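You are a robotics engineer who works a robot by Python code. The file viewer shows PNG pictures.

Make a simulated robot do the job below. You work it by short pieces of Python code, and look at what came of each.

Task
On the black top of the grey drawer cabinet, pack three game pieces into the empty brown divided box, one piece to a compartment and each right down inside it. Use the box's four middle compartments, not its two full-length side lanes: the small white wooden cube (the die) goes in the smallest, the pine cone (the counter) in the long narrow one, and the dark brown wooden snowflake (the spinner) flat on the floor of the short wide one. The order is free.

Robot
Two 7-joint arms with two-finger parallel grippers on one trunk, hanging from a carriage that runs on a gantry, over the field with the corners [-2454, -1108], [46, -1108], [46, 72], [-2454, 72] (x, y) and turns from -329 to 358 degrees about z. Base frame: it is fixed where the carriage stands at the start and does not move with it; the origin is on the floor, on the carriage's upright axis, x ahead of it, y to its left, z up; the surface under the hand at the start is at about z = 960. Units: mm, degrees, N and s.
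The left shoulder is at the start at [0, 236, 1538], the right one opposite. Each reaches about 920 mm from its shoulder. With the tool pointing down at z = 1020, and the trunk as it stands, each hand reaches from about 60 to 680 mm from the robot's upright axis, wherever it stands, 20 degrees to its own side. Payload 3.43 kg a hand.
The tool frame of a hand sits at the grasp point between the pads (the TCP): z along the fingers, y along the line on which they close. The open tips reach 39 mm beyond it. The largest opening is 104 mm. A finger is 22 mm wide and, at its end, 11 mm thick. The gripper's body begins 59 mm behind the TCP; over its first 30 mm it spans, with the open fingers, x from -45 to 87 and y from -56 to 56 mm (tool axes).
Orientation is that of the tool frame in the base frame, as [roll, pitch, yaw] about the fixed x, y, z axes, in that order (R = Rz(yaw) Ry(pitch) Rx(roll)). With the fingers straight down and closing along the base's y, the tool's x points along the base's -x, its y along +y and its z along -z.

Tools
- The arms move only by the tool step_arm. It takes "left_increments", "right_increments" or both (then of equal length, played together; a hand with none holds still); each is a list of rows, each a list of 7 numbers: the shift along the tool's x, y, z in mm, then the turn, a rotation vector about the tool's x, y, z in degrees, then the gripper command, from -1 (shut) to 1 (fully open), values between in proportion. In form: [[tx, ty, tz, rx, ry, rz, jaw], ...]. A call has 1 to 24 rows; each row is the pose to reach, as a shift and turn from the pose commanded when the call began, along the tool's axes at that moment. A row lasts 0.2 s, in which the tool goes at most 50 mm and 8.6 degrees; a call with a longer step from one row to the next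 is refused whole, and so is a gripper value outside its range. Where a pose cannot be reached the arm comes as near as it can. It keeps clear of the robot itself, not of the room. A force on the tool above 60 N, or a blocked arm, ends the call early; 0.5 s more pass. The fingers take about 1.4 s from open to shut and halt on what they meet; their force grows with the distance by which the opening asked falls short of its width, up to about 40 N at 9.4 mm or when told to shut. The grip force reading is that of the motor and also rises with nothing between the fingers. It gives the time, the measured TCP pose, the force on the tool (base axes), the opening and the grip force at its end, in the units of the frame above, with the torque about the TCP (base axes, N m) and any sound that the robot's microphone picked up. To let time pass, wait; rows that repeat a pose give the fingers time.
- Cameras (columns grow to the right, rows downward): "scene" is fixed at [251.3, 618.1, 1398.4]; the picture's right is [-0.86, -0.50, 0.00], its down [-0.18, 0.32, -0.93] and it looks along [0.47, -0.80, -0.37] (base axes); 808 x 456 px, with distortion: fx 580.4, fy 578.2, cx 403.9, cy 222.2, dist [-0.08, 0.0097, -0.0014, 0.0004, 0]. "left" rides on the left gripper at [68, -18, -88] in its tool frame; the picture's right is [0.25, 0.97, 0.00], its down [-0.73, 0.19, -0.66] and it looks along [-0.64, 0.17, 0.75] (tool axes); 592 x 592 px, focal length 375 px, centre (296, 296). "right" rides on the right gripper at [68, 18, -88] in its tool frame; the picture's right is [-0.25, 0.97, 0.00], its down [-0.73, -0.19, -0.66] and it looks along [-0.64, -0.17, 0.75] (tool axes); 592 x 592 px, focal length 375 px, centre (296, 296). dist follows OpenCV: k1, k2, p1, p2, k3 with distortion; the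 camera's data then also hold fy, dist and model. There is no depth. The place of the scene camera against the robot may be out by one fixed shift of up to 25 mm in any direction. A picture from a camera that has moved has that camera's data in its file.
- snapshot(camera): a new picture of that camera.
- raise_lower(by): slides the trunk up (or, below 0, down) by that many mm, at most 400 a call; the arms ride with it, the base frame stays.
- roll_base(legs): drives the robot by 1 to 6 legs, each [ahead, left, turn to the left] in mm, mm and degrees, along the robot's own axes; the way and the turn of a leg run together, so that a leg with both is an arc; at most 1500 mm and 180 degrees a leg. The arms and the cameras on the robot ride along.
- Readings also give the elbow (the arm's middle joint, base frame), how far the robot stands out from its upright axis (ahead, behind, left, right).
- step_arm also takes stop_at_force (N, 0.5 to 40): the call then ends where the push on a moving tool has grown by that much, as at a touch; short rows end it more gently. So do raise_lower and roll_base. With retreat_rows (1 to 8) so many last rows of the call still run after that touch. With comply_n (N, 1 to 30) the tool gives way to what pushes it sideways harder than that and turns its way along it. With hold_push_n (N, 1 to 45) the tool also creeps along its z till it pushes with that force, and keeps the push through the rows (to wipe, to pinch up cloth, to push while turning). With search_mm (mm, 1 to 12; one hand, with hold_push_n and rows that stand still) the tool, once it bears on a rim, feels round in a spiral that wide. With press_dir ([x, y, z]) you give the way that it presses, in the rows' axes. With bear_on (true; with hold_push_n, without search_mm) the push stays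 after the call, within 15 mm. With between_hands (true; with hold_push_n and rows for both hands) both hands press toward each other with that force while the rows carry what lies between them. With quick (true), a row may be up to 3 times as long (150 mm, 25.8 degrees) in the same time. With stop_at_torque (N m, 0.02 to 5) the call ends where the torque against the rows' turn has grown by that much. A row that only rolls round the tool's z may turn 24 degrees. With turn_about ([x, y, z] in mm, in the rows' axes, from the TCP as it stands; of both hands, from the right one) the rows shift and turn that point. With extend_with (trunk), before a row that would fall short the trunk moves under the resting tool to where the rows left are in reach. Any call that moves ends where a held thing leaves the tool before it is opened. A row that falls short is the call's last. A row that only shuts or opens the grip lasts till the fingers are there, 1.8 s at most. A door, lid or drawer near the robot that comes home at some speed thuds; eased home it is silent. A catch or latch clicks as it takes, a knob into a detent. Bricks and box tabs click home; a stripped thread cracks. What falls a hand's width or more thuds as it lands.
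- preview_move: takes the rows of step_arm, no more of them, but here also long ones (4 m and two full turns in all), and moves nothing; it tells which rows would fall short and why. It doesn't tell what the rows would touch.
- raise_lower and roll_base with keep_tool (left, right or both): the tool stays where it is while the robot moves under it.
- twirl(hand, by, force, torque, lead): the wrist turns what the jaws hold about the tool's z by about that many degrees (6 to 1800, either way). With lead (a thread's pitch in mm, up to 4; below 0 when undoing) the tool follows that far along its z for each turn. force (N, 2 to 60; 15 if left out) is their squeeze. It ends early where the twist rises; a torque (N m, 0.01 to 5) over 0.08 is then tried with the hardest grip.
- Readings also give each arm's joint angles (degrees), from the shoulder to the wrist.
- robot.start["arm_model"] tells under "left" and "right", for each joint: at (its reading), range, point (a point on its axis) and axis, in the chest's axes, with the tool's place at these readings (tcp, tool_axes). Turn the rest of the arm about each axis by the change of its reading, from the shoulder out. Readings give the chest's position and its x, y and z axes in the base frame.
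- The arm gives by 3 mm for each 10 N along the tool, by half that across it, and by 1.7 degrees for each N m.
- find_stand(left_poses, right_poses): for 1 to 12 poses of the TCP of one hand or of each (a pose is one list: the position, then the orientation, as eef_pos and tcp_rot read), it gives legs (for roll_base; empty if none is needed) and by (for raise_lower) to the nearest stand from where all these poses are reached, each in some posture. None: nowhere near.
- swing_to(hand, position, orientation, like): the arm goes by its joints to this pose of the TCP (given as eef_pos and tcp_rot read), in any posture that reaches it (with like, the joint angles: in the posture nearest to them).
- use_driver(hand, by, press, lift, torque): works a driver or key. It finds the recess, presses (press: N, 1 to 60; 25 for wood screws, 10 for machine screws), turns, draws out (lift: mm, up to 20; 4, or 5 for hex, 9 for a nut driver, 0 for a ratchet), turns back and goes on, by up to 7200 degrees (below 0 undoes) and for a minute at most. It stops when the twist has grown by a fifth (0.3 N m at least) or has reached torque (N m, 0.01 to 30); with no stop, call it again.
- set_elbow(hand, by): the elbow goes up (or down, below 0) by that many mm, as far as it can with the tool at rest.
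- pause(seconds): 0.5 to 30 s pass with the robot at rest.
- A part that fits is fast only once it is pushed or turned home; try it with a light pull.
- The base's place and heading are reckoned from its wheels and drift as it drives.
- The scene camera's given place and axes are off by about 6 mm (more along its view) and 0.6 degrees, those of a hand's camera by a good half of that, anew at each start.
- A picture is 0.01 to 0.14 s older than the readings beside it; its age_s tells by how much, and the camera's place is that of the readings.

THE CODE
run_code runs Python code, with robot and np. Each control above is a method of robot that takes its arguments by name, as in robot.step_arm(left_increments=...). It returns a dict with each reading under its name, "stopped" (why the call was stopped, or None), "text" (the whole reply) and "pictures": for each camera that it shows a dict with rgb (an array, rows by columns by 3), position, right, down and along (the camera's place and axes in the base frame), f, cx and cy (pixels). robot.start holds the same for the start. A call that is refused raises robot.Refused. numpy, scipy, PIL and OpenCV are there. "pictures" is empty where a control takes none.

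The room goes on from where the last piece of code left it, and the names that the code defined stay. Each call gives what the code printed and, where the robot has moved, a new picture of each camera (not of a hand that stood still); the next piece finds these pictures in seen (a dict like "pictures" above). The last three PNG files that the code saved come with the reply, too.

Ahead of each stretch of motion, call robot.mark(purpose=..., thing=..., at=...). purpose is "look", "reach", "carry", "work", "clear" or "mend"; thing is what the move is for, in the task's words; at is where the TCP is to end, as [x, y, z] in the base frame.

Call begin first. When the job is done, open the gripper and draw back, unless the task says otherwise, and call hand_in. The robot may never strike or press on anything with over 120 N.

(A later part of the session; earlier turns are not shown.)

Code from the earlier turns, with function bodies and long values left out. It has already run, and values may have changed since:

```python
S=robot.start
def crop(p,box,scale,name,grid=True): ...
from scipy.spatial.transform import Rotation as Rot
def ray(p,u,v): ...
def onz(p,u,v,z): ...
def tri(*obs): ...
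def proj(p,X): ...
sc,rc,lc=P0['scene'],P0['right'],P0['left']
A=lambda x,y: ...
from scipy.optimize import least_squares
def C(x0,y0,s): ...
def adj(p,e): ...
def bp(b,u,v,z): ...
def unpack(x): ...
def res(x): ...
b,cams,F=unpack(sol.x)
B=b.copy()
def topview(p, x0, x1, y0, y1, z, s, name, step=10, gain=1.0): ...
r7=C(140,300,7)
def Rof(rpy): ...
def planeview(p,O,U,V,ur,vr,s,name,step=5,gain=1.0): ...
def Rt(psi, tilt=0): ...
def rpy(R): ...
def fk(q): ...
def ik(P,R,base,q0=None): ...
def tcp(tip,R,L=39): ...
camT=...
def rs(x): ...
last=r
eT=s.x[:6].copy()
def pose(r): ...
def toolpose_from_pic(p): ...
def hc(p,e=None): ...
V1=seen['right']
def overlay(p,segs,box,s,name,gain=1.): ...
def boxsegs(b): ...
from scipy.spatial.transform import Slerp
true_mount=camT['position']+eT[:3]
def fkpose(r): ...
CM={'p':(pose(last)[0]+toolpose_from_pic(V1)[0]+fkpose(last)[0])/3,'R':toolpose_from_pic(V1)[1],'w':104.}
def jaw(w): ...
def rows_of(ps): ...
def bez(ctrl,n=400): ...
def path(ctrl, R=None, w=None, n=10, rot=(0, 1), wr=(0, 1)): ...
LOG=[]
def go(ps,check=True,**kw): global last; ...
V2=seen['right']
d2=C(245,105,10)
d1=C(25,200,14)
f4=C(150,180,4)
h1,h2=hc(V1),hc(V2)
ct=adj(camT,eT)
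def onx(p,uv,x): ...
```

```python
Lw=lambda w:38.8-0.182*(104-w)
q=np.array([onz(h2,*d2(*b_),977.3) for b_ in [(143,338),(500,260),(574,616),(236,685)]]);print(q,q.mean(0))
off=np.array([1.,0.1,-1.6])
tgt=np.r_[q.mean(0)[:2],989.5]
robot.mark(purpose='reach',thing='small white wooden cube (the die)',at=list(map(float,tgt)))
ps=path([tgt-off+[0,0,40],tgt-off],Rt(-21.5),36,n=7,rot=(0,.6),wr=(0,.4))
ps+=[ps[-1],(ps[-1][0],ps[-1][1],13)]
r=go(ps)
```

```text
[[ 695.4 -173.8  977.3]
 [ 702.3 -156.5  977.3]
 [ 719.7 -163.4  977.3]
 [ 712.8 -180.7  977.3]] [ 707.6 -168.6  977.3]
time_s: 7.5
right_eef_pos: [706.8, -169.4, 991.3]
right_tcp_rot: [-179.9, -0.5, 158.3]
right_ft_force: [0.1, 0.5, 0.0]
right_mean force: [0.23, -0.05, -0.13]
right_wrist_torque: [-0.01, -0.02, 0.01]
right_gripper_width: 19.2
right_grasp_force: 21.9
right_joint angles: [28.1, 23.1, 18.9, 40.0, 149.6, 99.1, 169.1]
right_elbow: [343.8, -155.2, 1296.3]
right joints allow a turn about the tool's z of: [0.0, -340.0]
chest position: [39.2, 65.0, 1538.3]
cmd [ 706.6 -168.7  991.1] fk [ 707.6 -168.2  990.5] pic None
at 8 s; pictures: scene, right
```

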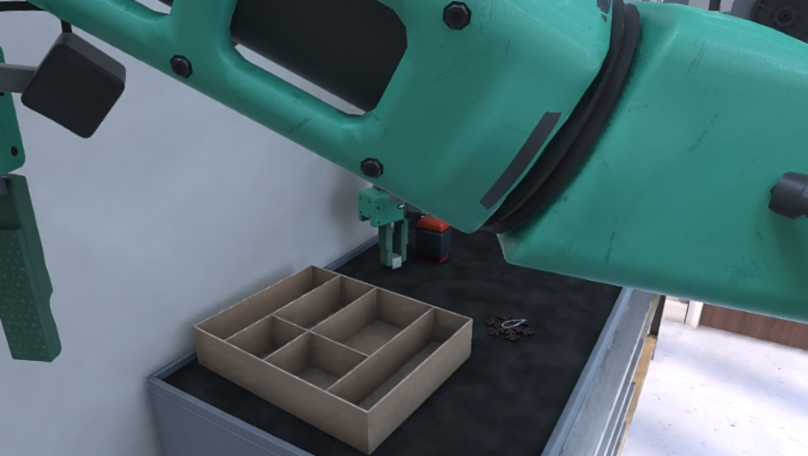

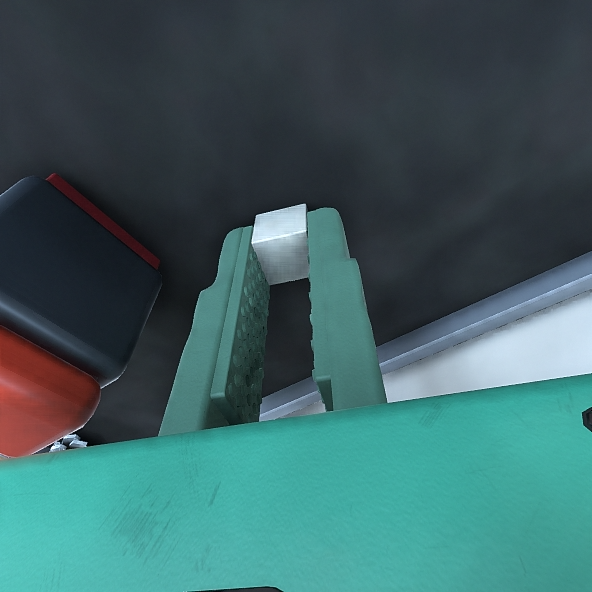

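```python
V3=seen['right'];print(toolpose_from_pic(V3)[0])
v3=C(170,10,3)
o1=[('n-t',v3(134,55)),('n+t',v3(946,318)),('3-t',v3(110,308)),('3ct',v3(588,445)),('2-t',v3(76,616)),('2ct',v3(483,709)),('2+t',v3(690,758)),('1-t',v3(59,774)),('1ct',v3(430,849)),('1+t',v3(615,889)),('f-t',v3(47,886)),('f+t',v3(563,985)),('n-b',v3(168,27)),('n+b',v3(882,260))]
def rs(x):
    b=B.copy();b[:3]=x[:3];b[5]=x[3];b[6]=x[4]
    return np.concatenate([proj(h1,bp(b,*k))[0]-uv for k,uv in o1])
s=least_squares(rs,np.r_[B[:3],B[5:7]]);print(s.x,s.fun)
B1=B.copy();B1[:3]=s.x[:3];B1[5:7]=s.x[3:]
c=bp(B1,(B[8]+B[9])/2,(B[10]+B[4])/2,1070.);print(c)
robot.mark(purpose='carry',thing='small white wooden cube (the die)',at=[float(c[0]),float(c[1]),994])
r=go(path([CM['p']+[0,0,150],[700,-60,1130],c+[0,-10,50],c],Rt(28,2),n=14,rot=(.15,.95)))
```

```text
[ 706.3 -168.3  990.1]
[ 484.2   13.2   -4.4 1015.7  963.1] [ 0.4 -0.3 -0.6 -0.5 -0.8 -0.1  1.7 -0.  -0.4 -0.8  1.   0.2  0.9 -0.
 -0.5 -0.3 -0.3  0.5  0.9  0.2 -0.5 -0.3  0.4 -0.4 -0.5  0.6 -1.4  1.2]
[ 680.2  174.6 1070. ]
time_s: 10.7
right_eef_pos: [680.5, 174.6, 1068.2]
right_tcp_rot: [179.8, 1.8, -151.9]
right_ft_force: [-0.6, -0.6, 0.9]
right_wrist_torque: [-0.02, -0.01, 0.01]
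right_gripper_width: 19.2
right_grasp_force: 21.7
right_joint angles: [-4.9, 35.3, 18.7, 32.7, 148.4, 102.4, 151.0]
right_elbow: [354.9, -21.4, 1341.3]
right joints allow a turn about the tool's z of: [20.0, -320.0]
chest position: [39.7, 64.3, 1538.1]
cmd [ 680.2  174.6 1070. ] fk [ 680.5  174.7 1068. ] pic None
at 11 s; pictures: scene, right
```

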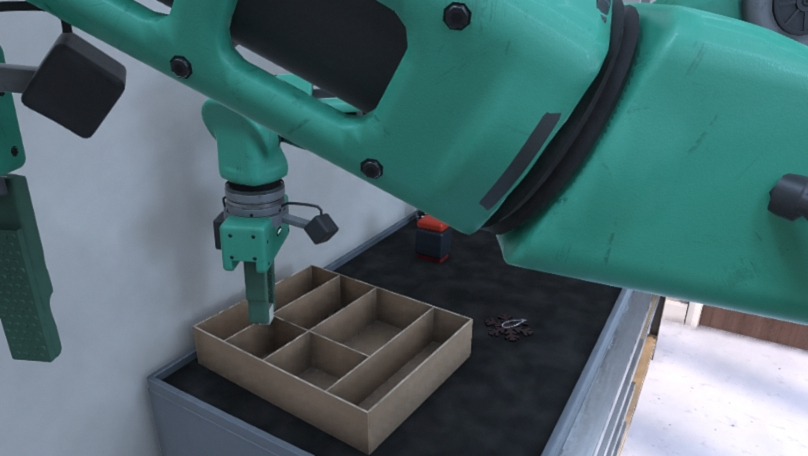

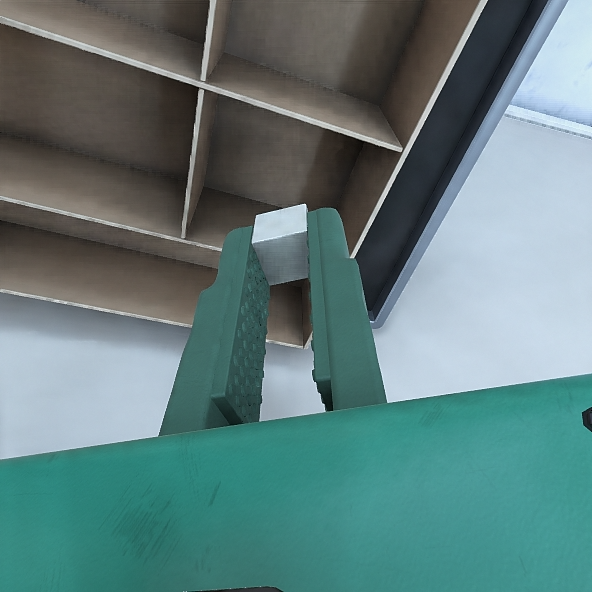

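```python
V4=seen['right'];h4=hc(V4);print(toolpose_from_pic(V4)[0])
overlay(h4,boxsegs(B1),(100,0,500,360),3,'a.png')
topview(h4,600,740,100,240,1014,7,'b.png')
print(tri((h1,*v3(483,709)),(h4,202,84.5)),tri((h1,*v3(690,758)),(h4,405,151)),tri((h1,*v3(430,849)),(h4,183,240)),tri((h1,*v3(563,985)),(h4,304,348)))
```

```text
[ 679.2  176.3 1067.6]
(array([ 644.1,  138.7, 1014.7]), [1.1, 1.1]) (array([ 647. ,  212.6, 1021. ]), [0.7, 0.7]) (array([ 710.2,  134.7, 1013.5]), [0.6, 0.6]) (array([ 782.5,  210.1, 1005.8]), [0.3, 0.3])
at 11 s; pictures: a.png, b.png
```

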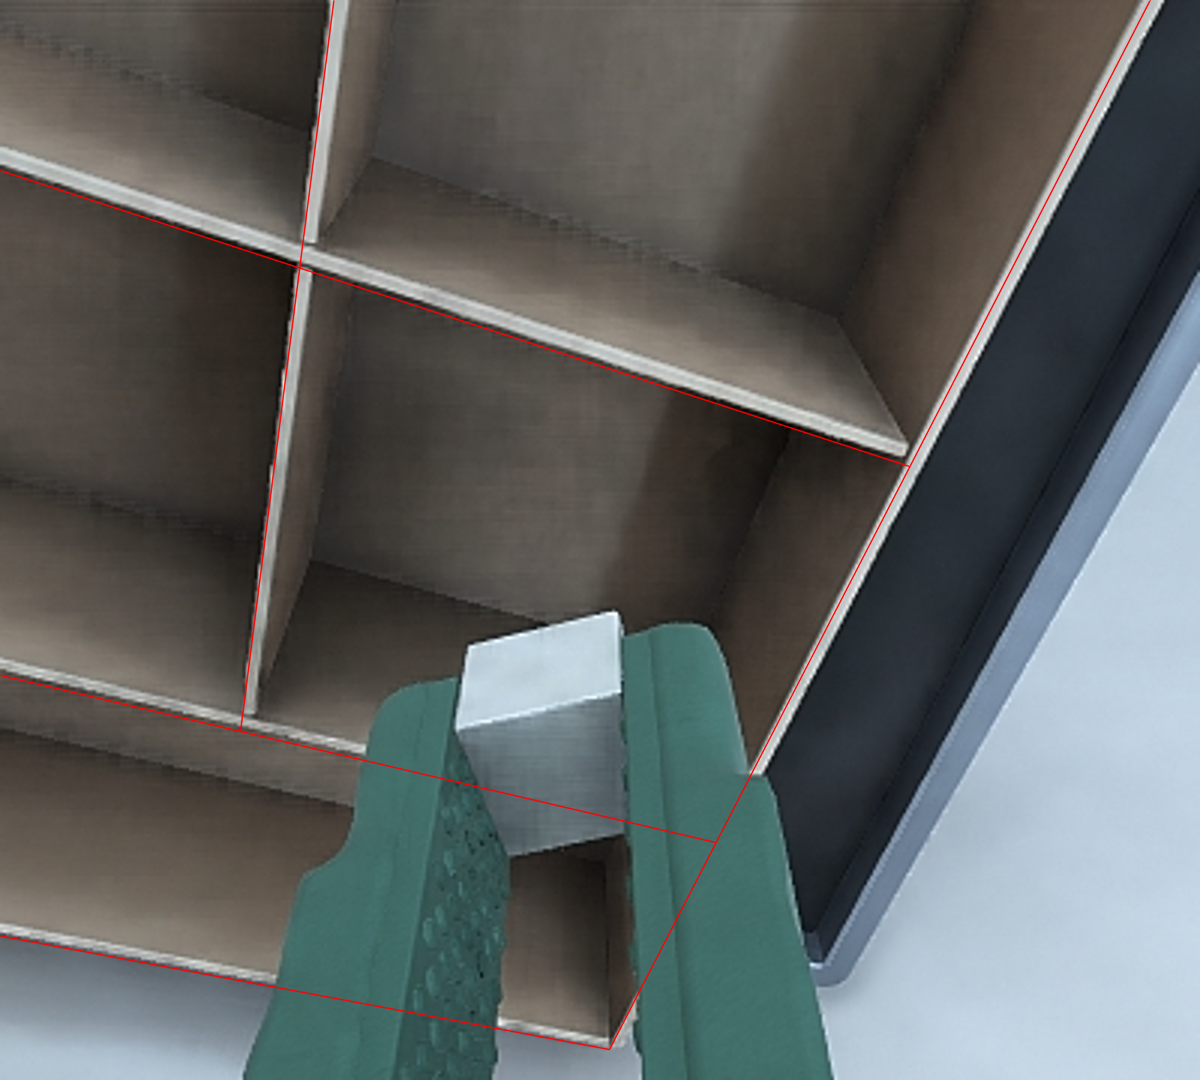

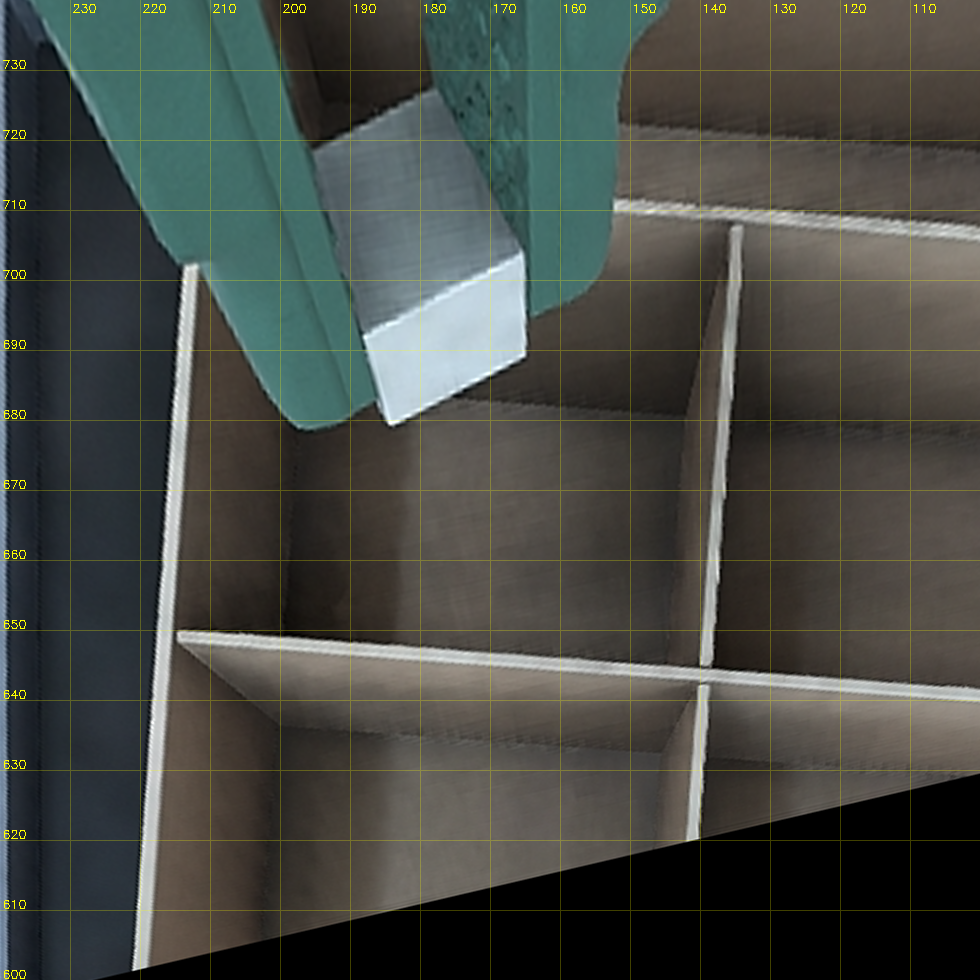

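```python
r=go(path([[679.7,174.6,1000]],Rt(28,0.5),n=6))
if r: r=go([(CM['p']+[0,0,-1.1*i],CM['R'],13) for i in range(1,10)],stop_at_force=2.5)
```

```text
time_s: 12.3
right_eef_pos: [678.6, 174.6, 999.4]
right_tcp_rot: [179.6, 0.6, -152.0]
right_ft_force: [0.1, -0.2, 0.1]
right_wrist_torque: [0.03, 0.01, 0.03]
right_gripper_width: 19.2
right_grasp_force: 21.8
right_joint angles: [-4.9, 52.1, -0.5, 20.1, 156.0, 84.3, 158.4]
right_elbow: [381.6, -3.5, 1367.0]
right joints allow a turn about the tool's z of: [10.0, -330.0]
chest position: [39.7, 64.4, 1538.1]
cmd [ 679.7  174.6 1000. ] fk [679.5 174.4 999.5] pic None
time_s: 15.6
right_eef_pos: [680.3, 174.3, 995.3]
right_tcp_rot: [179.7, 0.6, -152.1]
right_ft_force: [0.9, -0.1, 0.6]
right_wrist_torque: [-0.02, -0.01, 0.02]
right_gripper_width: 19.0
right_grasp_force: 21.8
right_joint angles: [-4.9, 56.8, -4.7, 16.8, 157.3, 80.8, 159.7]
right_elbow: [384.8, 0.2, 1378.0]
right joints allow a turn about the tool's z of: [10.0, -330.0]
chest position: [39.5, 64.7, 1536.8]
stopped in row 8 (right hand): the force on the tool changed by as much as was asked; the commanded pose now lies on the row's line, as far along as the tool got
cmd [680.3 174.3 995.3] fk [679.6 174.8 993.6] pic None
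at 16 s; pictures: scene, right
```

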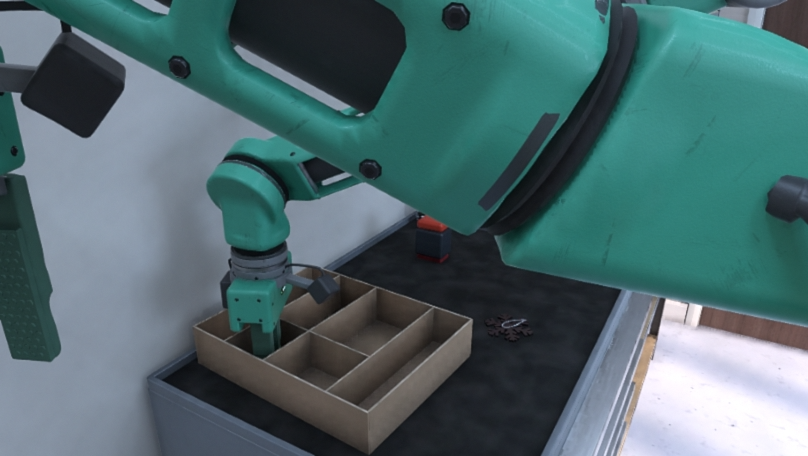

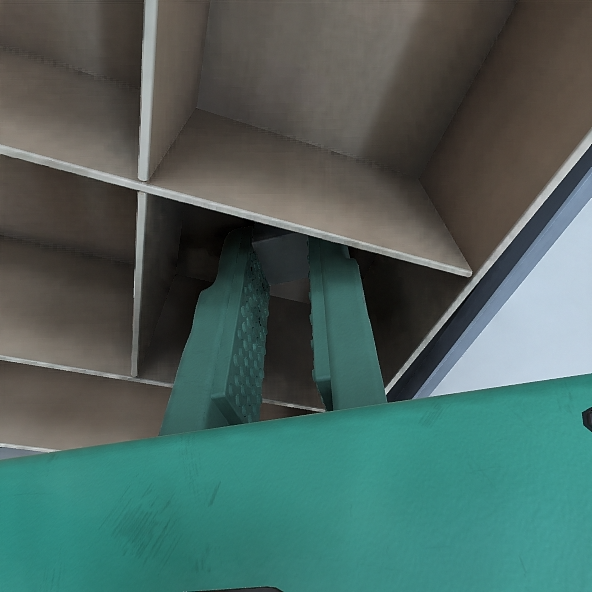

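```python
V5=seen['right'];h5=hc(V5);print(toolpose_from_pic(V5)[0])
c2=C(30,290,7);h0=hc(rc)
print('cone top',tri((h0,*r7(662,520)),(h2,*c2(410,635))),'mid',tri((h0,*r7(677,385)),(h2,*c2(525,410))))
CM['p']=np.array([679.7,174.6,994.6]);CM['R']=Rt(28,.5)
robot.mark(purpose='clear',thing='small white wooden cube (the die)',at=[680,175,1065])
ps=[(CM['p'],CM['R'],27)]
CM['w']=27
r=go(ps+path([[679.7,174.6,1065]],n=4))
robot.mark(purpose='reach',thing='pine cone (the counter)',at=[752,-374,1003])
Rc=Rt(-5,16)
hov=np.array([759,-374,978])-(28+80)*Rc[:,2];print(hov)
if r and not r['stopped']: r=go(path([[680,150,1150],[705,-345,1190],hov],Rc,62,n=18,rot=(0.05,.85),wr=(.2,.7)))
```

```text
[680.  175.6 993.9]
cone top (array([ 755.6, -373.1, 1009.1]), [0.2, 0.2]) mid (array([ 755.8, -374.5,  975.5]), [1.8, 1.8])
time_s: 17.5
right_eef_pos: [678.7, 172.4, 1065.5]
right_tcp_rot: [179.7, 0.1, -151.9]
right_ft_force: [-0.3, 0.5, -0.4]
right_wrist_torque: [0.01, -0.01, 0.01]
right_gripper_width: 26.8
right_grasp_force: 0.0
right_joint angles: [-4.9, 40.9, 5.9, 40.5, 147.0, 105.5, 149.5]
right_elbow: [355.1, -19.4, 1334.1]
right joints allow a turn about the tool's z of: [20.0, -320.0]
chest position: [38.9, 65.8, 1541.0]
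cmd [ 679.7  174.6 1065. ] fk [ 677.5  175.1 1065.8] pic None
[ 729.3 -371.4 1081.8]
time_s: 21.6
right_eef_pos: [729.1, -370.5, 1081.6]
right_tcp_rot: [180.0, 15.8, 175.2]
right_ft_force: [-0.6, 0.0, -0.6]
right_wrist_torque: [0.04, 0.0, 0.02]
right_gripper_width: 62.3
right_grasp_force: 0.0
right_joint angles: [48.5, 22.5, 16.6, 56.6, 155.5, 96.7, 132.8]
right_elbow: [320.9, -221.5, 1288.5]
right joints allow a turn about the tool's z of: [40.0, -300.0]
chest position: [39.7, 64.2, 1539.4]
cmd [ 729.3 -371.4 1081.8] fk [ 729.  -371.7 1081.9] pic None
at 22 s; pictures: scene, right
```

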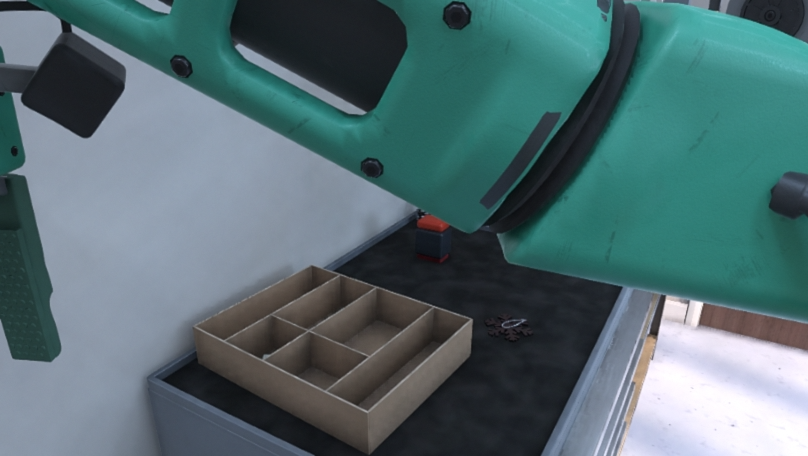

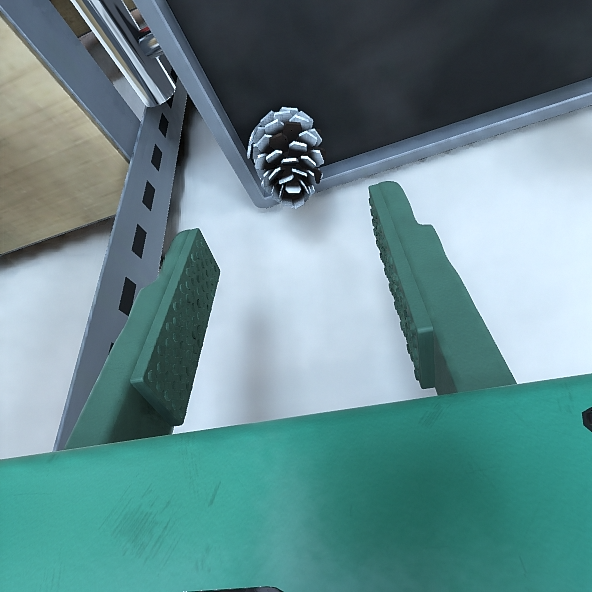

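```python
V6=seen['right'];h6=hc(V6);print(toolpose_from_pic(V6)[0])
def conesegs(cx,cy,prof):
    sg=[]
    for z,rad in prof:
        a=np.linspace(0,2*np.pi,25);P=np.stack([cx+rad*np.cos(a),cy+rad*np.sin(a),np.full(25,z)],1)
        sg+=list(zip(P[:-1],P[1:]))
    return sg
prof=[(962,15),(975,19.5),(990,17),(1009,7)]
sg=conesegs(757,-373.5,prof)
overlay(h6,sg,(210,80,360,230),6,'a.png');overlay(h2,sg,(30,290,170,420),7,'b.png')
o1=topview(h6,700,810,-430,-330,968,7,'c.png')
print('rim y outer', [onz(h6,200,110,z) for z in(965,970)],[onz(h2,*c2(170,335),z) for z in(965,970)])
print('rim y inner top', [onz(h2,*c2(170,272),z) for z in(965,970)],'foot',onz(h2,*c2(170,180),959))
```

```text
[ 728.4 -370.1 1081.3]
rim y outer [array([ 725.8, -407.7,  965. ]), array([ 723.4, -405.9,  970. ])] [array([ 731.3, -414. ,  965. ]), array([ 729.4, -407.1,  970. ])]
rim y inner top [array([ 724.9, -404.4,  965. ]), array([ 723.2, -397.6,  970. ])] foot [ 718.  -398.8  959. ]
at 22 s; pictures: a.png, b.png, c.png
```

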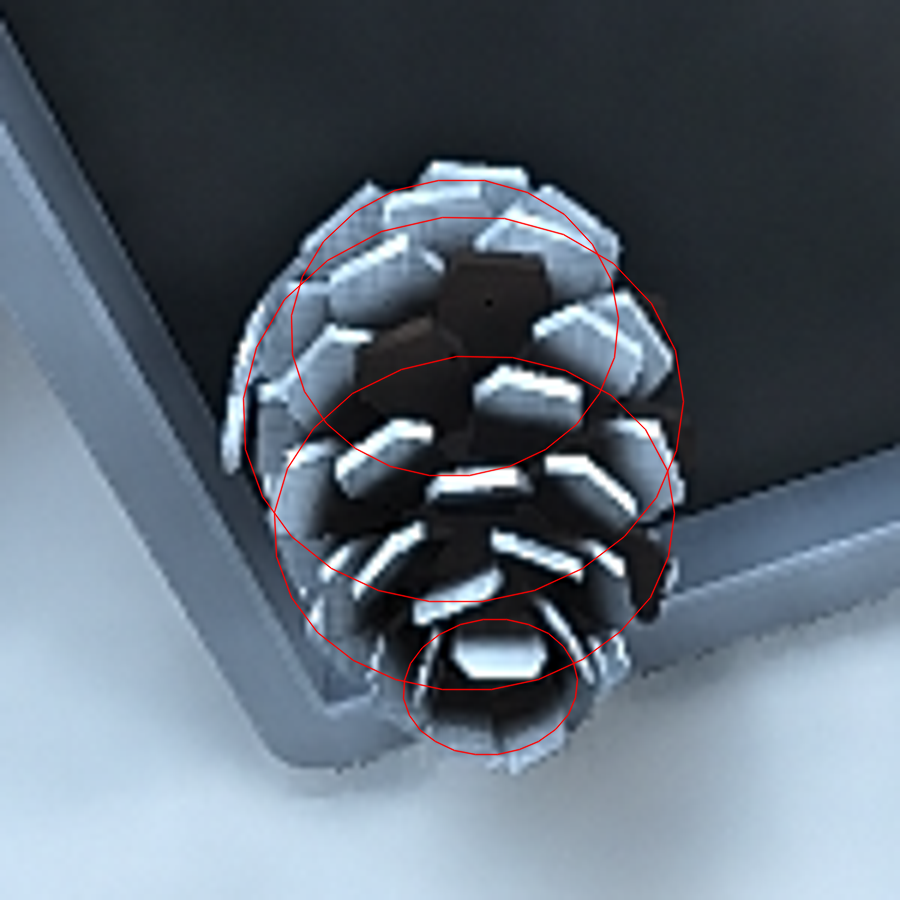

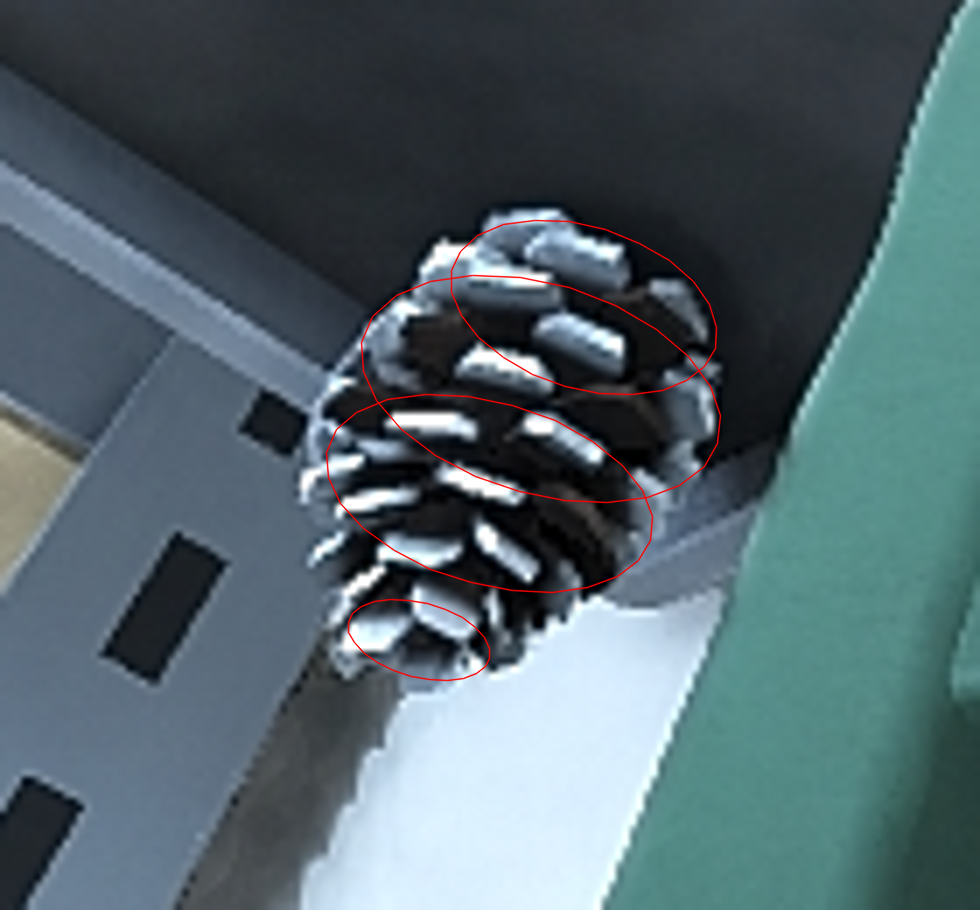

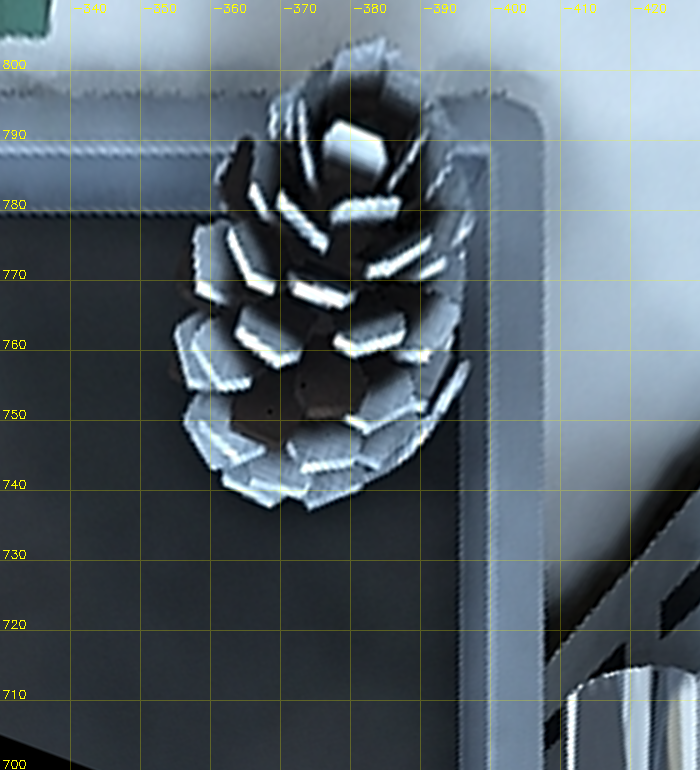

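```python
c6=C(210,80,6)
print(tri((h6,*c6(468,675)),(h2,*c2(345,648))),tri((h6,*c6(530,678)),(h2,*c2(388,652))),tri((h6,*c6(516,770)),(h2,*c2(432,690))))
tip=np.array([760.5,-374.6,976.0]);tg=tip-Lw(52)*Rc[:,2];print(tg)
robot.mark(purpose='reach',thing='pine cone (the counter)',at=list(map(float,tg)))
ps=path([tg],Rc,52,n=8,wr=(0,.3))
ps+=[ps[-1],(ps[-1][0],Rc,32)]
r=go(ps)
```

```text
(array([ 750.5, -373.4, 1014. ]), [0.1, 0.1]) (array([ 752.6, -369.1, 1014.6]), [0.2, 0.2]) (array([ 760.7, -373.1, 1013.8]), [0.6, 0.6])
[ 752.4 -373.9 1004.2]
time_s: 24.5
right_eef_pos: [751.6, -374.5, 1003.1]
right_tcp_rot: [180.0, 15.8, 175.2]
right_ft_force: [0.2, -0.1, 0.4]
right_mean force: [-0.03, -0.08, -0.1]
right_wrist_torque: [0.01, 0.04, 0.0]
right_gripper_width: 34.9
right_grasp_force: 5.7
right_joint angles: [47.9, 36.0, 4.7, 39.5, 163.5, 76.9, 139.6]
right_elbow: [351.1, -234.5, 1311.6]
right joints allow a turn about the tool's z of: [30.0, -310.0]
chest position: [39.7, 64.2, 1539.4]
cmd [ 752.4 -373.9 1004.2] fk [ 751.9 -374.3 1003.1] pic None
at 25 s; pictures: scene, right
```

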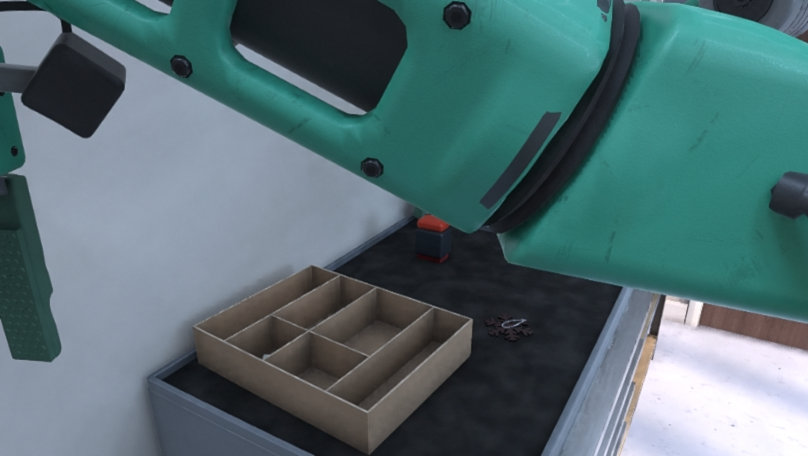

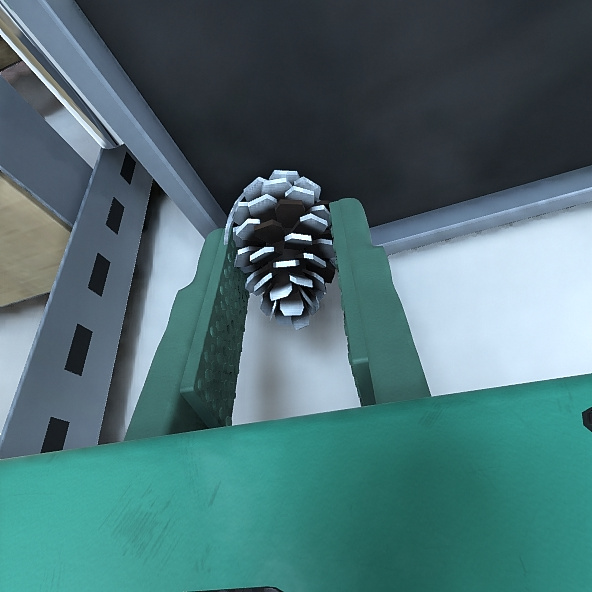

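```python
V7=seen['right'];h7=hc(V7);print(toolpose_from_pic(V7)[0])
crop(V7,(190,150,390,350),5,'a.png')
base=np.array([39.6,64.5,1538.5,25.93])
def Rl(psi,tilt,roll): # roll>0: wrist toward the box's -v
    return Rot.from_euler('z',-4.3,degrees=True).as_matrix()@Rot.from_euler('x',roll,degrees=True).as_matrix()@Rt(psi,tilt)
for roll,v in((35,100),(25,100),(-35,37),(-25,37)):
  for tilt in(0,8,16):
    R=Rl(0,tilt,roll);p=bp(B1,183.,float(v),985.)
    print(roll,tilt,*ik(p-26.2*R[:,2],R,base,last['right_joint angles']))
R=Rof(S['left_tcp_rot']);T=np.array(S['left_eef_pos'])
planeview(cams['s'],T+20*R[:,0],-R[:,1],R[:,2],(-90,90),(-130,50),5,'b.png',step=10,gain=1.3)
```

```text
[ 749.8 -373.1 1003. ]
35 0 [  9.6  28.4 -13.1  79.5 164.  108.3 166.2] 91.5 [ 292.5 -103.8 1250.3]
35 8 [  8.1  23.7 -13.1  85.9 164.  100.9 172. ] 93.5 [ 268.2 -107.4 1238.4]
35 16 [  8.2  20.3 -13.1  90.7 164.   96.8 172. ] 101.9 [ 250.9 -113.1 1231.1]
25 0 [  8.   30.4 -13.1  74.6 164.  103.2 169.6] 44.4 [ 300.5  -96.6 1255.8]
25 8 [  7.5  25.4 -13.1  81.6 164.   97.7 172. ] 47.1 [ 276.3 -103.  1242.6]
25 16 [  7.5  21.3 -13.1  87.3 164.   93.2 172. ] 60.7 [ 255.8 -109.9 1233.2]
-35 0 [ -4.5  47.2 -13.1  44.3 111.1 120.7 172. ] 30.6 [ 350.1  -25.9 1315.8]
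-35 8 [ -6.1  40.8 -13.1  54.3 108.5 118.  172. ] 28.2 [ 324.3  -34.1 1290.4]
-35 16 [ -7.5  34.4 -13.1  63.9 106.7 114.4 172. ] 32.9 [ 297.3  -45.7 1268.1]
-25 0 [ -1.7  44.2 -13.1  50.7 120.3 116.8 172. ] 15.2 [ 345.2  -41.4 1303.7]
-25 8 [ -3.2  36.9 -13.1  62.4 117.9 114.3 172. ] 18.9 [ 314.5  -51.9 1276.3]
-25 16 [ -4.4  30.5 -13.1  72.  116.5 110.5 172. ] 29.2 [ 286.2  -63.8 1256. ]
at 25 s; pictures: a.png, b.png
```

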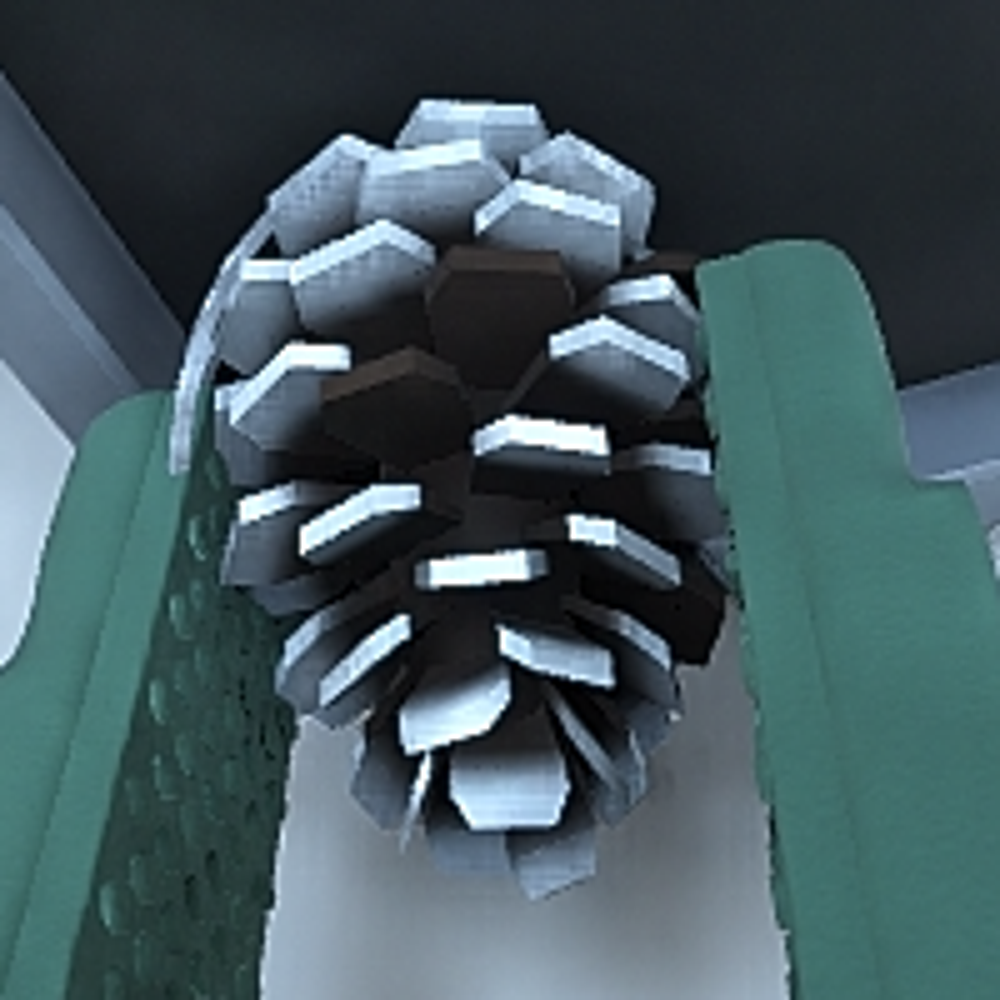

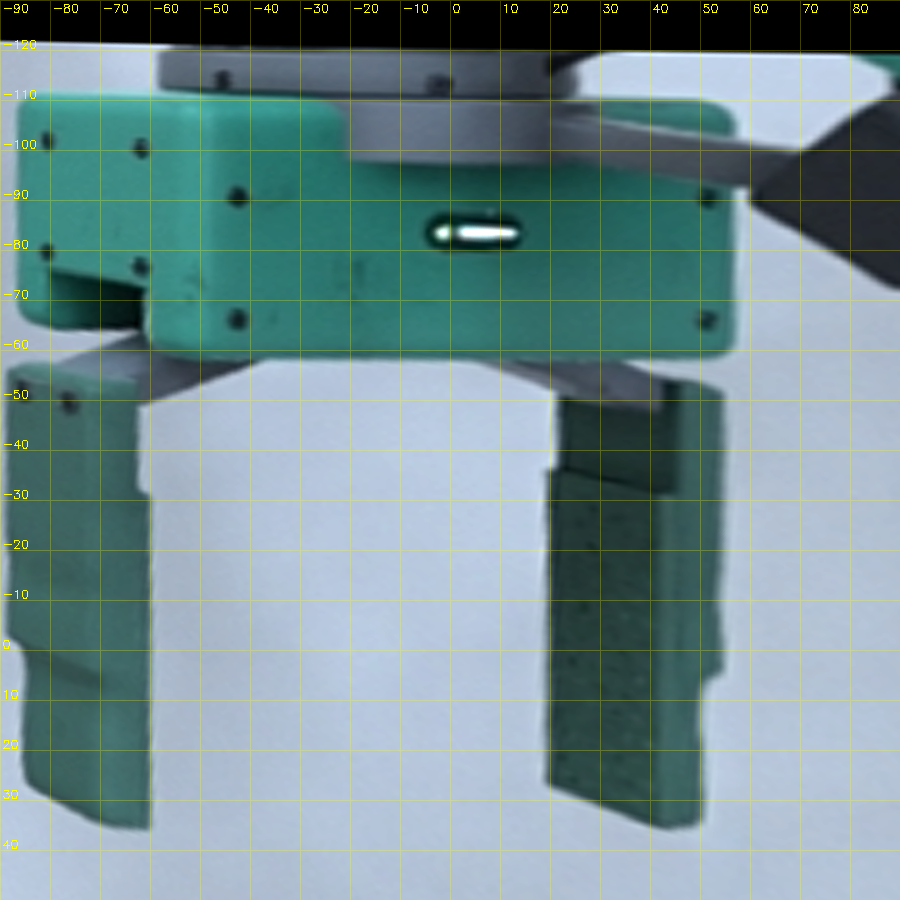

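```python
c7=C(190,150,5)
print(tri((h7,*c7(472,828)),(h6,*c6(468,675)),(h2,*c2(345,648))),tri((h7,*c7(558,826)),(h6,*c6(530,678)),(h2,*c2(388,652))),tri((h7,*c7(538,897)),(h6,*c6(516,770)),(h2,*c2(432,690))))
print('low scale',tri((h7,*c7(480,100)),(h6,*c6(478,163))))
B2=B1.copy();B2[0]-=1.2;B2[1]+=.5;B2[5]=1014.5;ZF=962.5
def tobox(P,b=None):
    b=B2 if b is None else b;c,s_=np.cos(np.radians(b[2])),np.sin(np.radians(b[2]));P=np.atleast_2d(P);d=P[:,:2]-b[:2]
    return np.stack([c*d[:,0]+s_*d[:,1],-s_*d[:,0]+c*d[:,1],P[:,2]],1)
def fingerpts(w):
    P=[];L=Lw(w)
    for sy in(-1,1):
        for d in np.arange(0,90,1.):
            t=10.5 if d<28 else 13.8
            for x in(-11,11):
                for y in(0,t): P.append([x,sy*(w/2+y),L-d])
    return np.array(P)
bodyp=np.array([[x,y,-59] for x in(-25,25) for y in(-56,56)]+[[87,y,-65] for y in(0,40)]+[[-45,y,-59] for y in(-30,30)])
Tg=np.array([751.2,-374.0,1003.1]);Rg=Rc
a=np.linspace(0,2*np.pi,36)
conep=np.concatenate([np.stack([756.5+rad*np.cos(a),-374.4+rad*np.sin(a),np.full(36,z)],1) for z,rad in[(959,13),(963,16.5),(975,19),(990,17),(1004,11.5),(1014,5.5)]]);conep=(conep-Tg)@Rg
def clr(p,R,w,cell,extra=None):
    P=fingerpts(w) if extra is None else np.r_[fingerpts(w),extra]
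    Q=tobox(P@R.T+p);F_=tobox(fingerpts(w)@R.T+p);Q=Q[Q[:,2]<B2[5]+1]
    if len(Q)==0: return None
    return np.array([Q[:,0].min()-cell[0],cell[1]-Q[:,0].max(),Q[:,1].min()-cell[2],cell[3]-Q[:,1].max(),F_[:,2].min()-ZF,(bodyp@R.T+p)[:,2].min()-B2[5]])
cellN=(B2[8]+.8,B2[9]-.8,1.1,B2[10]-.8)
for roll in(-33,-38):
 for tilt in(8,16):
  for psi,yaw in((10,0),(0,10),(5,5)):
    R=Rot.from_euler('z',yaw,degrees=True).as_matrix()@Rl(psi,tilt,roll);p=bp(B2,183.,58.,1000.)
    p[2]+=ZF-(conep@R.T+p)[:,2].min()
    ax=R@Rg.T@[0,0,1]
    print(roll,tilt,psi,yaw,p,'clr',clr(p,R,43,cellN,conep),'axis',np.round(ax*100),*ik(p,R,base,last['right_joint angles'])[:2])
```

```text
(array([ 750.8, -374.3, 1013.3]), [0.7, 0.8, 0.0]) (array([ 752.9, -369.8, 1013.7]), [0.7, 0.6, 0.5]) (array([ 761. , -373.7, 1013.3]), [0.5, 0.9, 0.5])
low scale (array([ 746.1, -367.9,  954.5]), [1.0, 1.0])
-33 8 10 0 [ 669.9   57.6 1007.2] clr [10.6 12.  13.7 30.9  3.9 11.8] axis [18. 55. 82.] [ -6.2  46.3 -13.1  43.7 114.9 109.4 172. ] 3.5
-33 8 0 10 [ 669.9   57.6 1007. ] clr [ 8.2  9.1 13.7 31.   2.8  8.1] axis [ 8. 55. 83.] [ -7.   39.9 -13.1  54.2 112.7 108.6 172. ] 8.0
-33 8 5 5 [ 669.9   57.6 1007.1] clr [ 9.4 10.5 13.7 31.   3.3  9.9] axis [13. 55. 82.] [ -6.6  43.  -13.1  49.1 113.6 109.2 172. ] 5.2
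-33 16 10 0 [ 669.9   57.6 1007.1] clr [ 6.   7.9 13.9 31.8  2.8  8.2] axis [ 4. 54. 84.] [ -7.2  37.9 -13.1  56.9 113.3 106.  172. ] 3.9
-33 16 0 10 [ 669.9   57.6 1006.6] clr [ 3.1  5.3 14.1 31.5  1.8  2.6] axis [-5. 54. 84.] [ -7.8  32.7 -13.1  65.1 112.  104.  172. ] 14.6
-33 16 5 5 [ 669.9   57.6 1006.8] clr [ 4.4  6.6 14.  31.4  2.3  5.7] axis [-1. 54. 84.] [ -7.6  35.2 -13.1  61.1 112.5 105.2 172. ] 8.9
-38 8 10 0 [ 669.9   57.6 1005.8] clr [ 9.7 12.  13.3 26.3  1.8  4.2] axis [18. 62. 77.] [ -7.2  48.2 -13.1  39.6 110.8 111.1 172. ] 11.5
-38 8 0 10 [ 669.9   57.6 1005.7] clr [ 6.4  8.8 13.3 26.5  0.6 -0. ] axis [ 8. 62. 78.] [ -8.2  41.2 -13.1  50.9 108.  110.3 172. ] 14.5
-38 8 5 5 [ 669.9   57.6 1005.7] clr [ 8.  10.3 13.3 26.4  1.2  2. ] axis [13. 62. 77.] [ -7.7  44.7 -13.1  45.3 109.1 110.9 172. ] 12.2
-38 16 10 0 [ 669.9   57.6 1005.9] clr [ 4.4  7.9 13.4 27.4  0.9  1. ] axis [ 5. 61. 79.] [ -8.3  40.4 -13.1  51.7 109.  107.7 172. ] 8.1
-38 16 0 10 [ 669.9   57.6 1005.3] clr [-0.   5.  13.6 27.2 -0.3 -4.4] axis [-6. 61. 79.] [ -9.1  34.2 -13.1  61.5 107.1 105.7 172. ] 18.6
-38 16 5 5 [ 669.9   57.6 1005.6] clr [ 2.4  6.4 13.5 27.   0.2 -1.8] axis [-1. 62. 79.] [ -8.8  37.2 -13.1  56.8 107.8 106.9 172. ] 12.8
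at 25 s; pictures: none, as the robot has not moved
```

```python
Rp=Rl(15,10,-33);pp=bp(B2,182.,56.,1000.);pp[2]+=ZF-(conep@Rp.T+pp)[:,2].min()
print(pp,clr(pp,Rp,43,cellN,conep),Rp@Rg.T@[0,0,100],*ik(pp,Rp,base,last['right_joint angles'])[:2])
robot.mark(purpose='carry',thing='pine cone (the counter)',at=list(map(float,pp)))
ps=[(CM['p'],CM['R'],28)];CM['w']=28
hov=pp+[0,0,72]
ps+=path([CM['p']+[-35,5,190],[705,-200,1140],hov+[0,-20,60],hov],Rp,n=20,rot=(.15,.95))
print(np.array([(conep@R.T+p)[:,2].min() for p,R,w in ps]),np.array([p[1] for p,R,w in ps]))
r=go(ps)
```

```text
[ 668.7   55.7 1007.3] [ 6.   9.7 11.8 33.2  4.4 13.4] [14.3 55.5 81.9] [ -6.2  35.6   6.1  35.2 116.  106.7 168.7] 0.0
[ 960.1  971.7  987.8 1007.6 1029.3 1051.  1069.5 1082.5 1090.2 1094.
 1094.9 1093.7 1091.1 1087.3 1082.5 1076.9 1070.4 1062.9 1054.3 1044.5
 1034.5] [-373.9 -373.3 -371.6 -367.5 -359.3 -344.6 -322.3 -294.  -261.9 -228.
 -193.3 -158.5 -124.3  -91.2  -59.8  -30.7   -4.4   18.4   36.8   49.6
   55.7]
time_s: 29.5
right_eef_pos: [666.9, 55.1, 1077.8]
right_tcp_rot: [-148.3, 0.4, -166.3]
right_ft_force: [-1.3, -0.1, -0.8]
right_wrist_torque: [0.0, 0.02, 0.0]
right_gripper_width: 34.6
right_grasp_force: 21.5
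right_joint angles: [-6.1, 27.0, 15.5, 46.9, 107.3, 122.3, 154.0]
right_elbow: [321.7, -34.7, 1304.0]
right joints allow a turn about the tool's z of: [20.0, -340.0]
chest position: [39.7, 64.2, 1539.4]
cmd [ 668.7   55.7 1079.3] fk [ 668.    54.2 1077.6] pic None
at 30 s; pictures: scene, right
```

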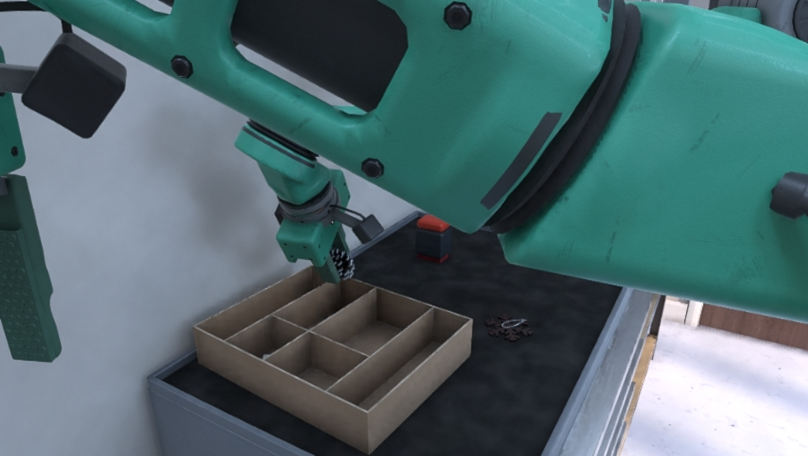

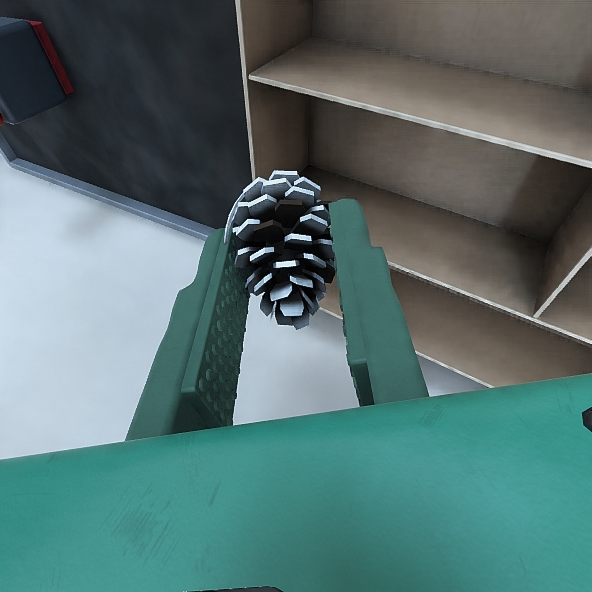

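```python
V8=seen['right'];h8=hc(V8);print(toolpose_from_pic(V8)[0])
overlay(h8,boxsegs(B2),(200,0,592,400),3,'a.png')
print(tobox(onz(h8,246,76,1014.5)),tobox(onz(h8,534,319,1014.5)),B2)
```

```text
[ 666.7   56.5 1077.3]
[[ 151.2    0.6 1014.5]] [[ 216.5  137.8 1014.5]] [ 483.    13.7   -4.4  272.   214.1 1014.5  963.1   56.7  150.3  215.9
  137.6]
at 30 s; pictures: a.png
```

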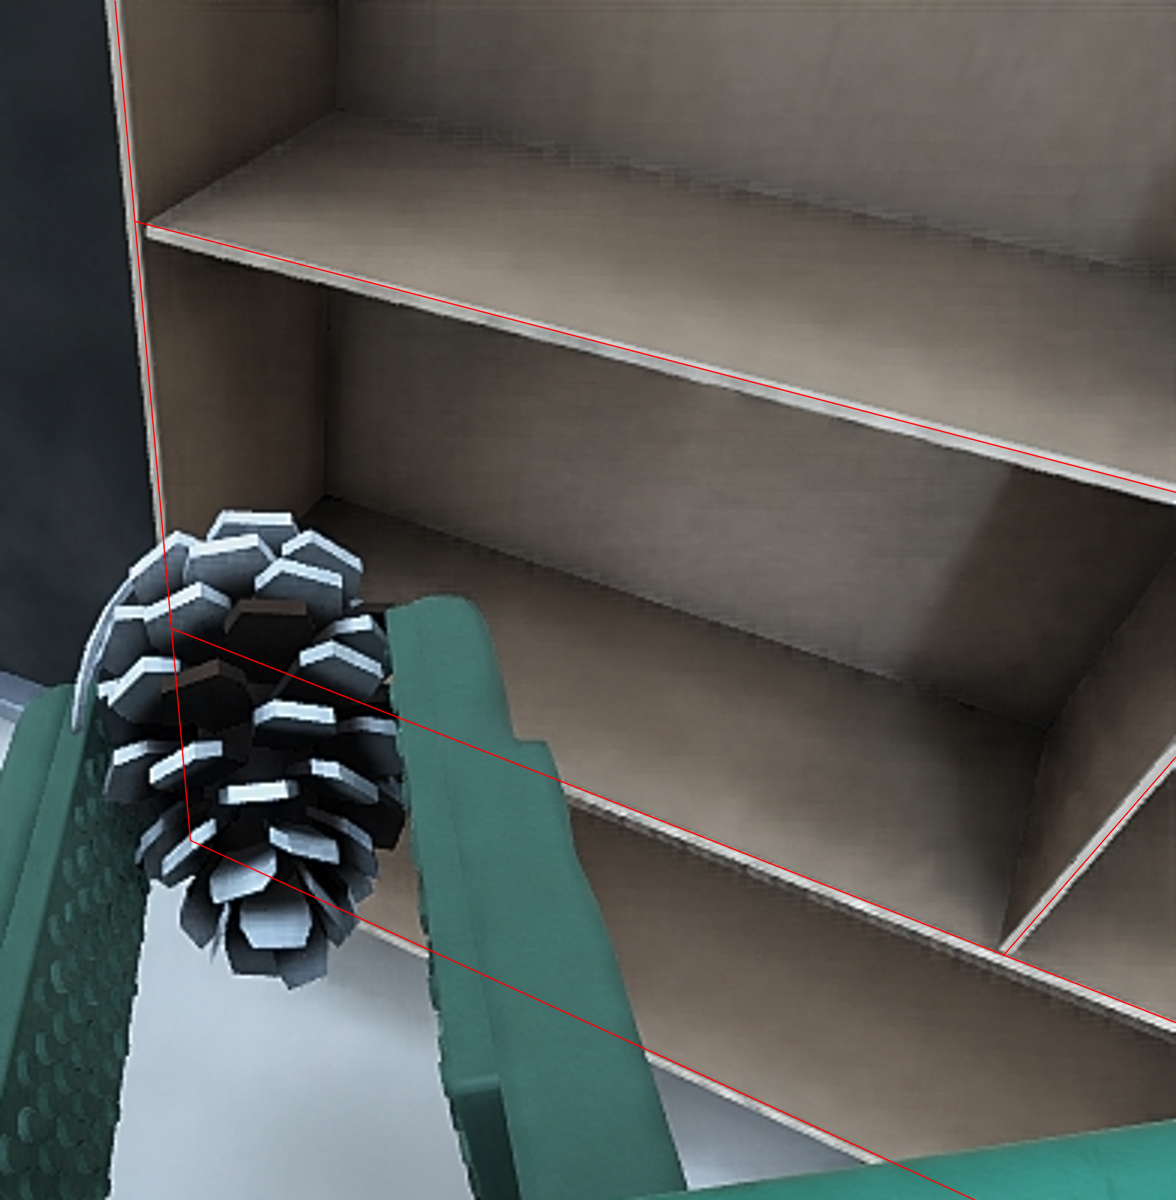

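```python
pc=pp+[3.5,-1,0]
r=go(path([pc+[0,0,50],pc+[0,0,7]],n=6))
if r: 
    p0=CM['p'].copy()
    r=go([(p0+[0,0,-1.1*i],CM['R'],28) for i in range(1,12)],stop_at_force=2.5)
```

```text
time_s: 31.2
right_eef_pos: [670.9, 54.1, 1011.9]
right_tcp_rot: [-148.4, 0.5, -166.3]
right_ft_force: [0.0, -0.2, -0.2]
right_wrist_torque: [0.01, -0.04, -0.02]
right_gripper_width: 34.6
right_grasp_force: 21.7
right_joint angles: [-5.8, 35.4, 5.0, 37.9, 115.4, 107.9, 167.1]
right_elbow: [335.5, -26.7, 1307.7]
right joints allow a turn about the tool's z of: [0.0, -350.0]
chest position: [39.7, 64.2, 1539.4]
cmd [ 672.2   54.7 1014.3] fk [ 671.2   52.7 1013.2] pic None
time_s: 33.6
right_eef_pos: [671.8, 54.2, 1006.3]
right_tcp_rot: [-148.1, 0.0, -166.4]
right_ft_force: [-0.3, 0.3, 0.3]
right_wrist_torque: [-0.01, 0.0, -0.02]
right_gripper_width: 34.6
right_grasp_force: 20.9
right_joint angles: [-5.8, 38.3, 2.8, 34.9, 116.5, 105.7, 169.1]
right_elbow: [340.9, -23.3, 1316.9]
right joints allow a turn about the tool's z of: [0.0, -350.0]
chest position: [39.7, 64.2, 1539.4]
stopped in row 10 (right hand): the force on the tool changed by as much as was asked; the commanded pose now lies on the row's line, as far along as the tool got
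cmd [ 671.8   54.2 1006.3] fk [ 672.3   53.6 1005.5] pic None
at 34 s; pictures: scene, right
```

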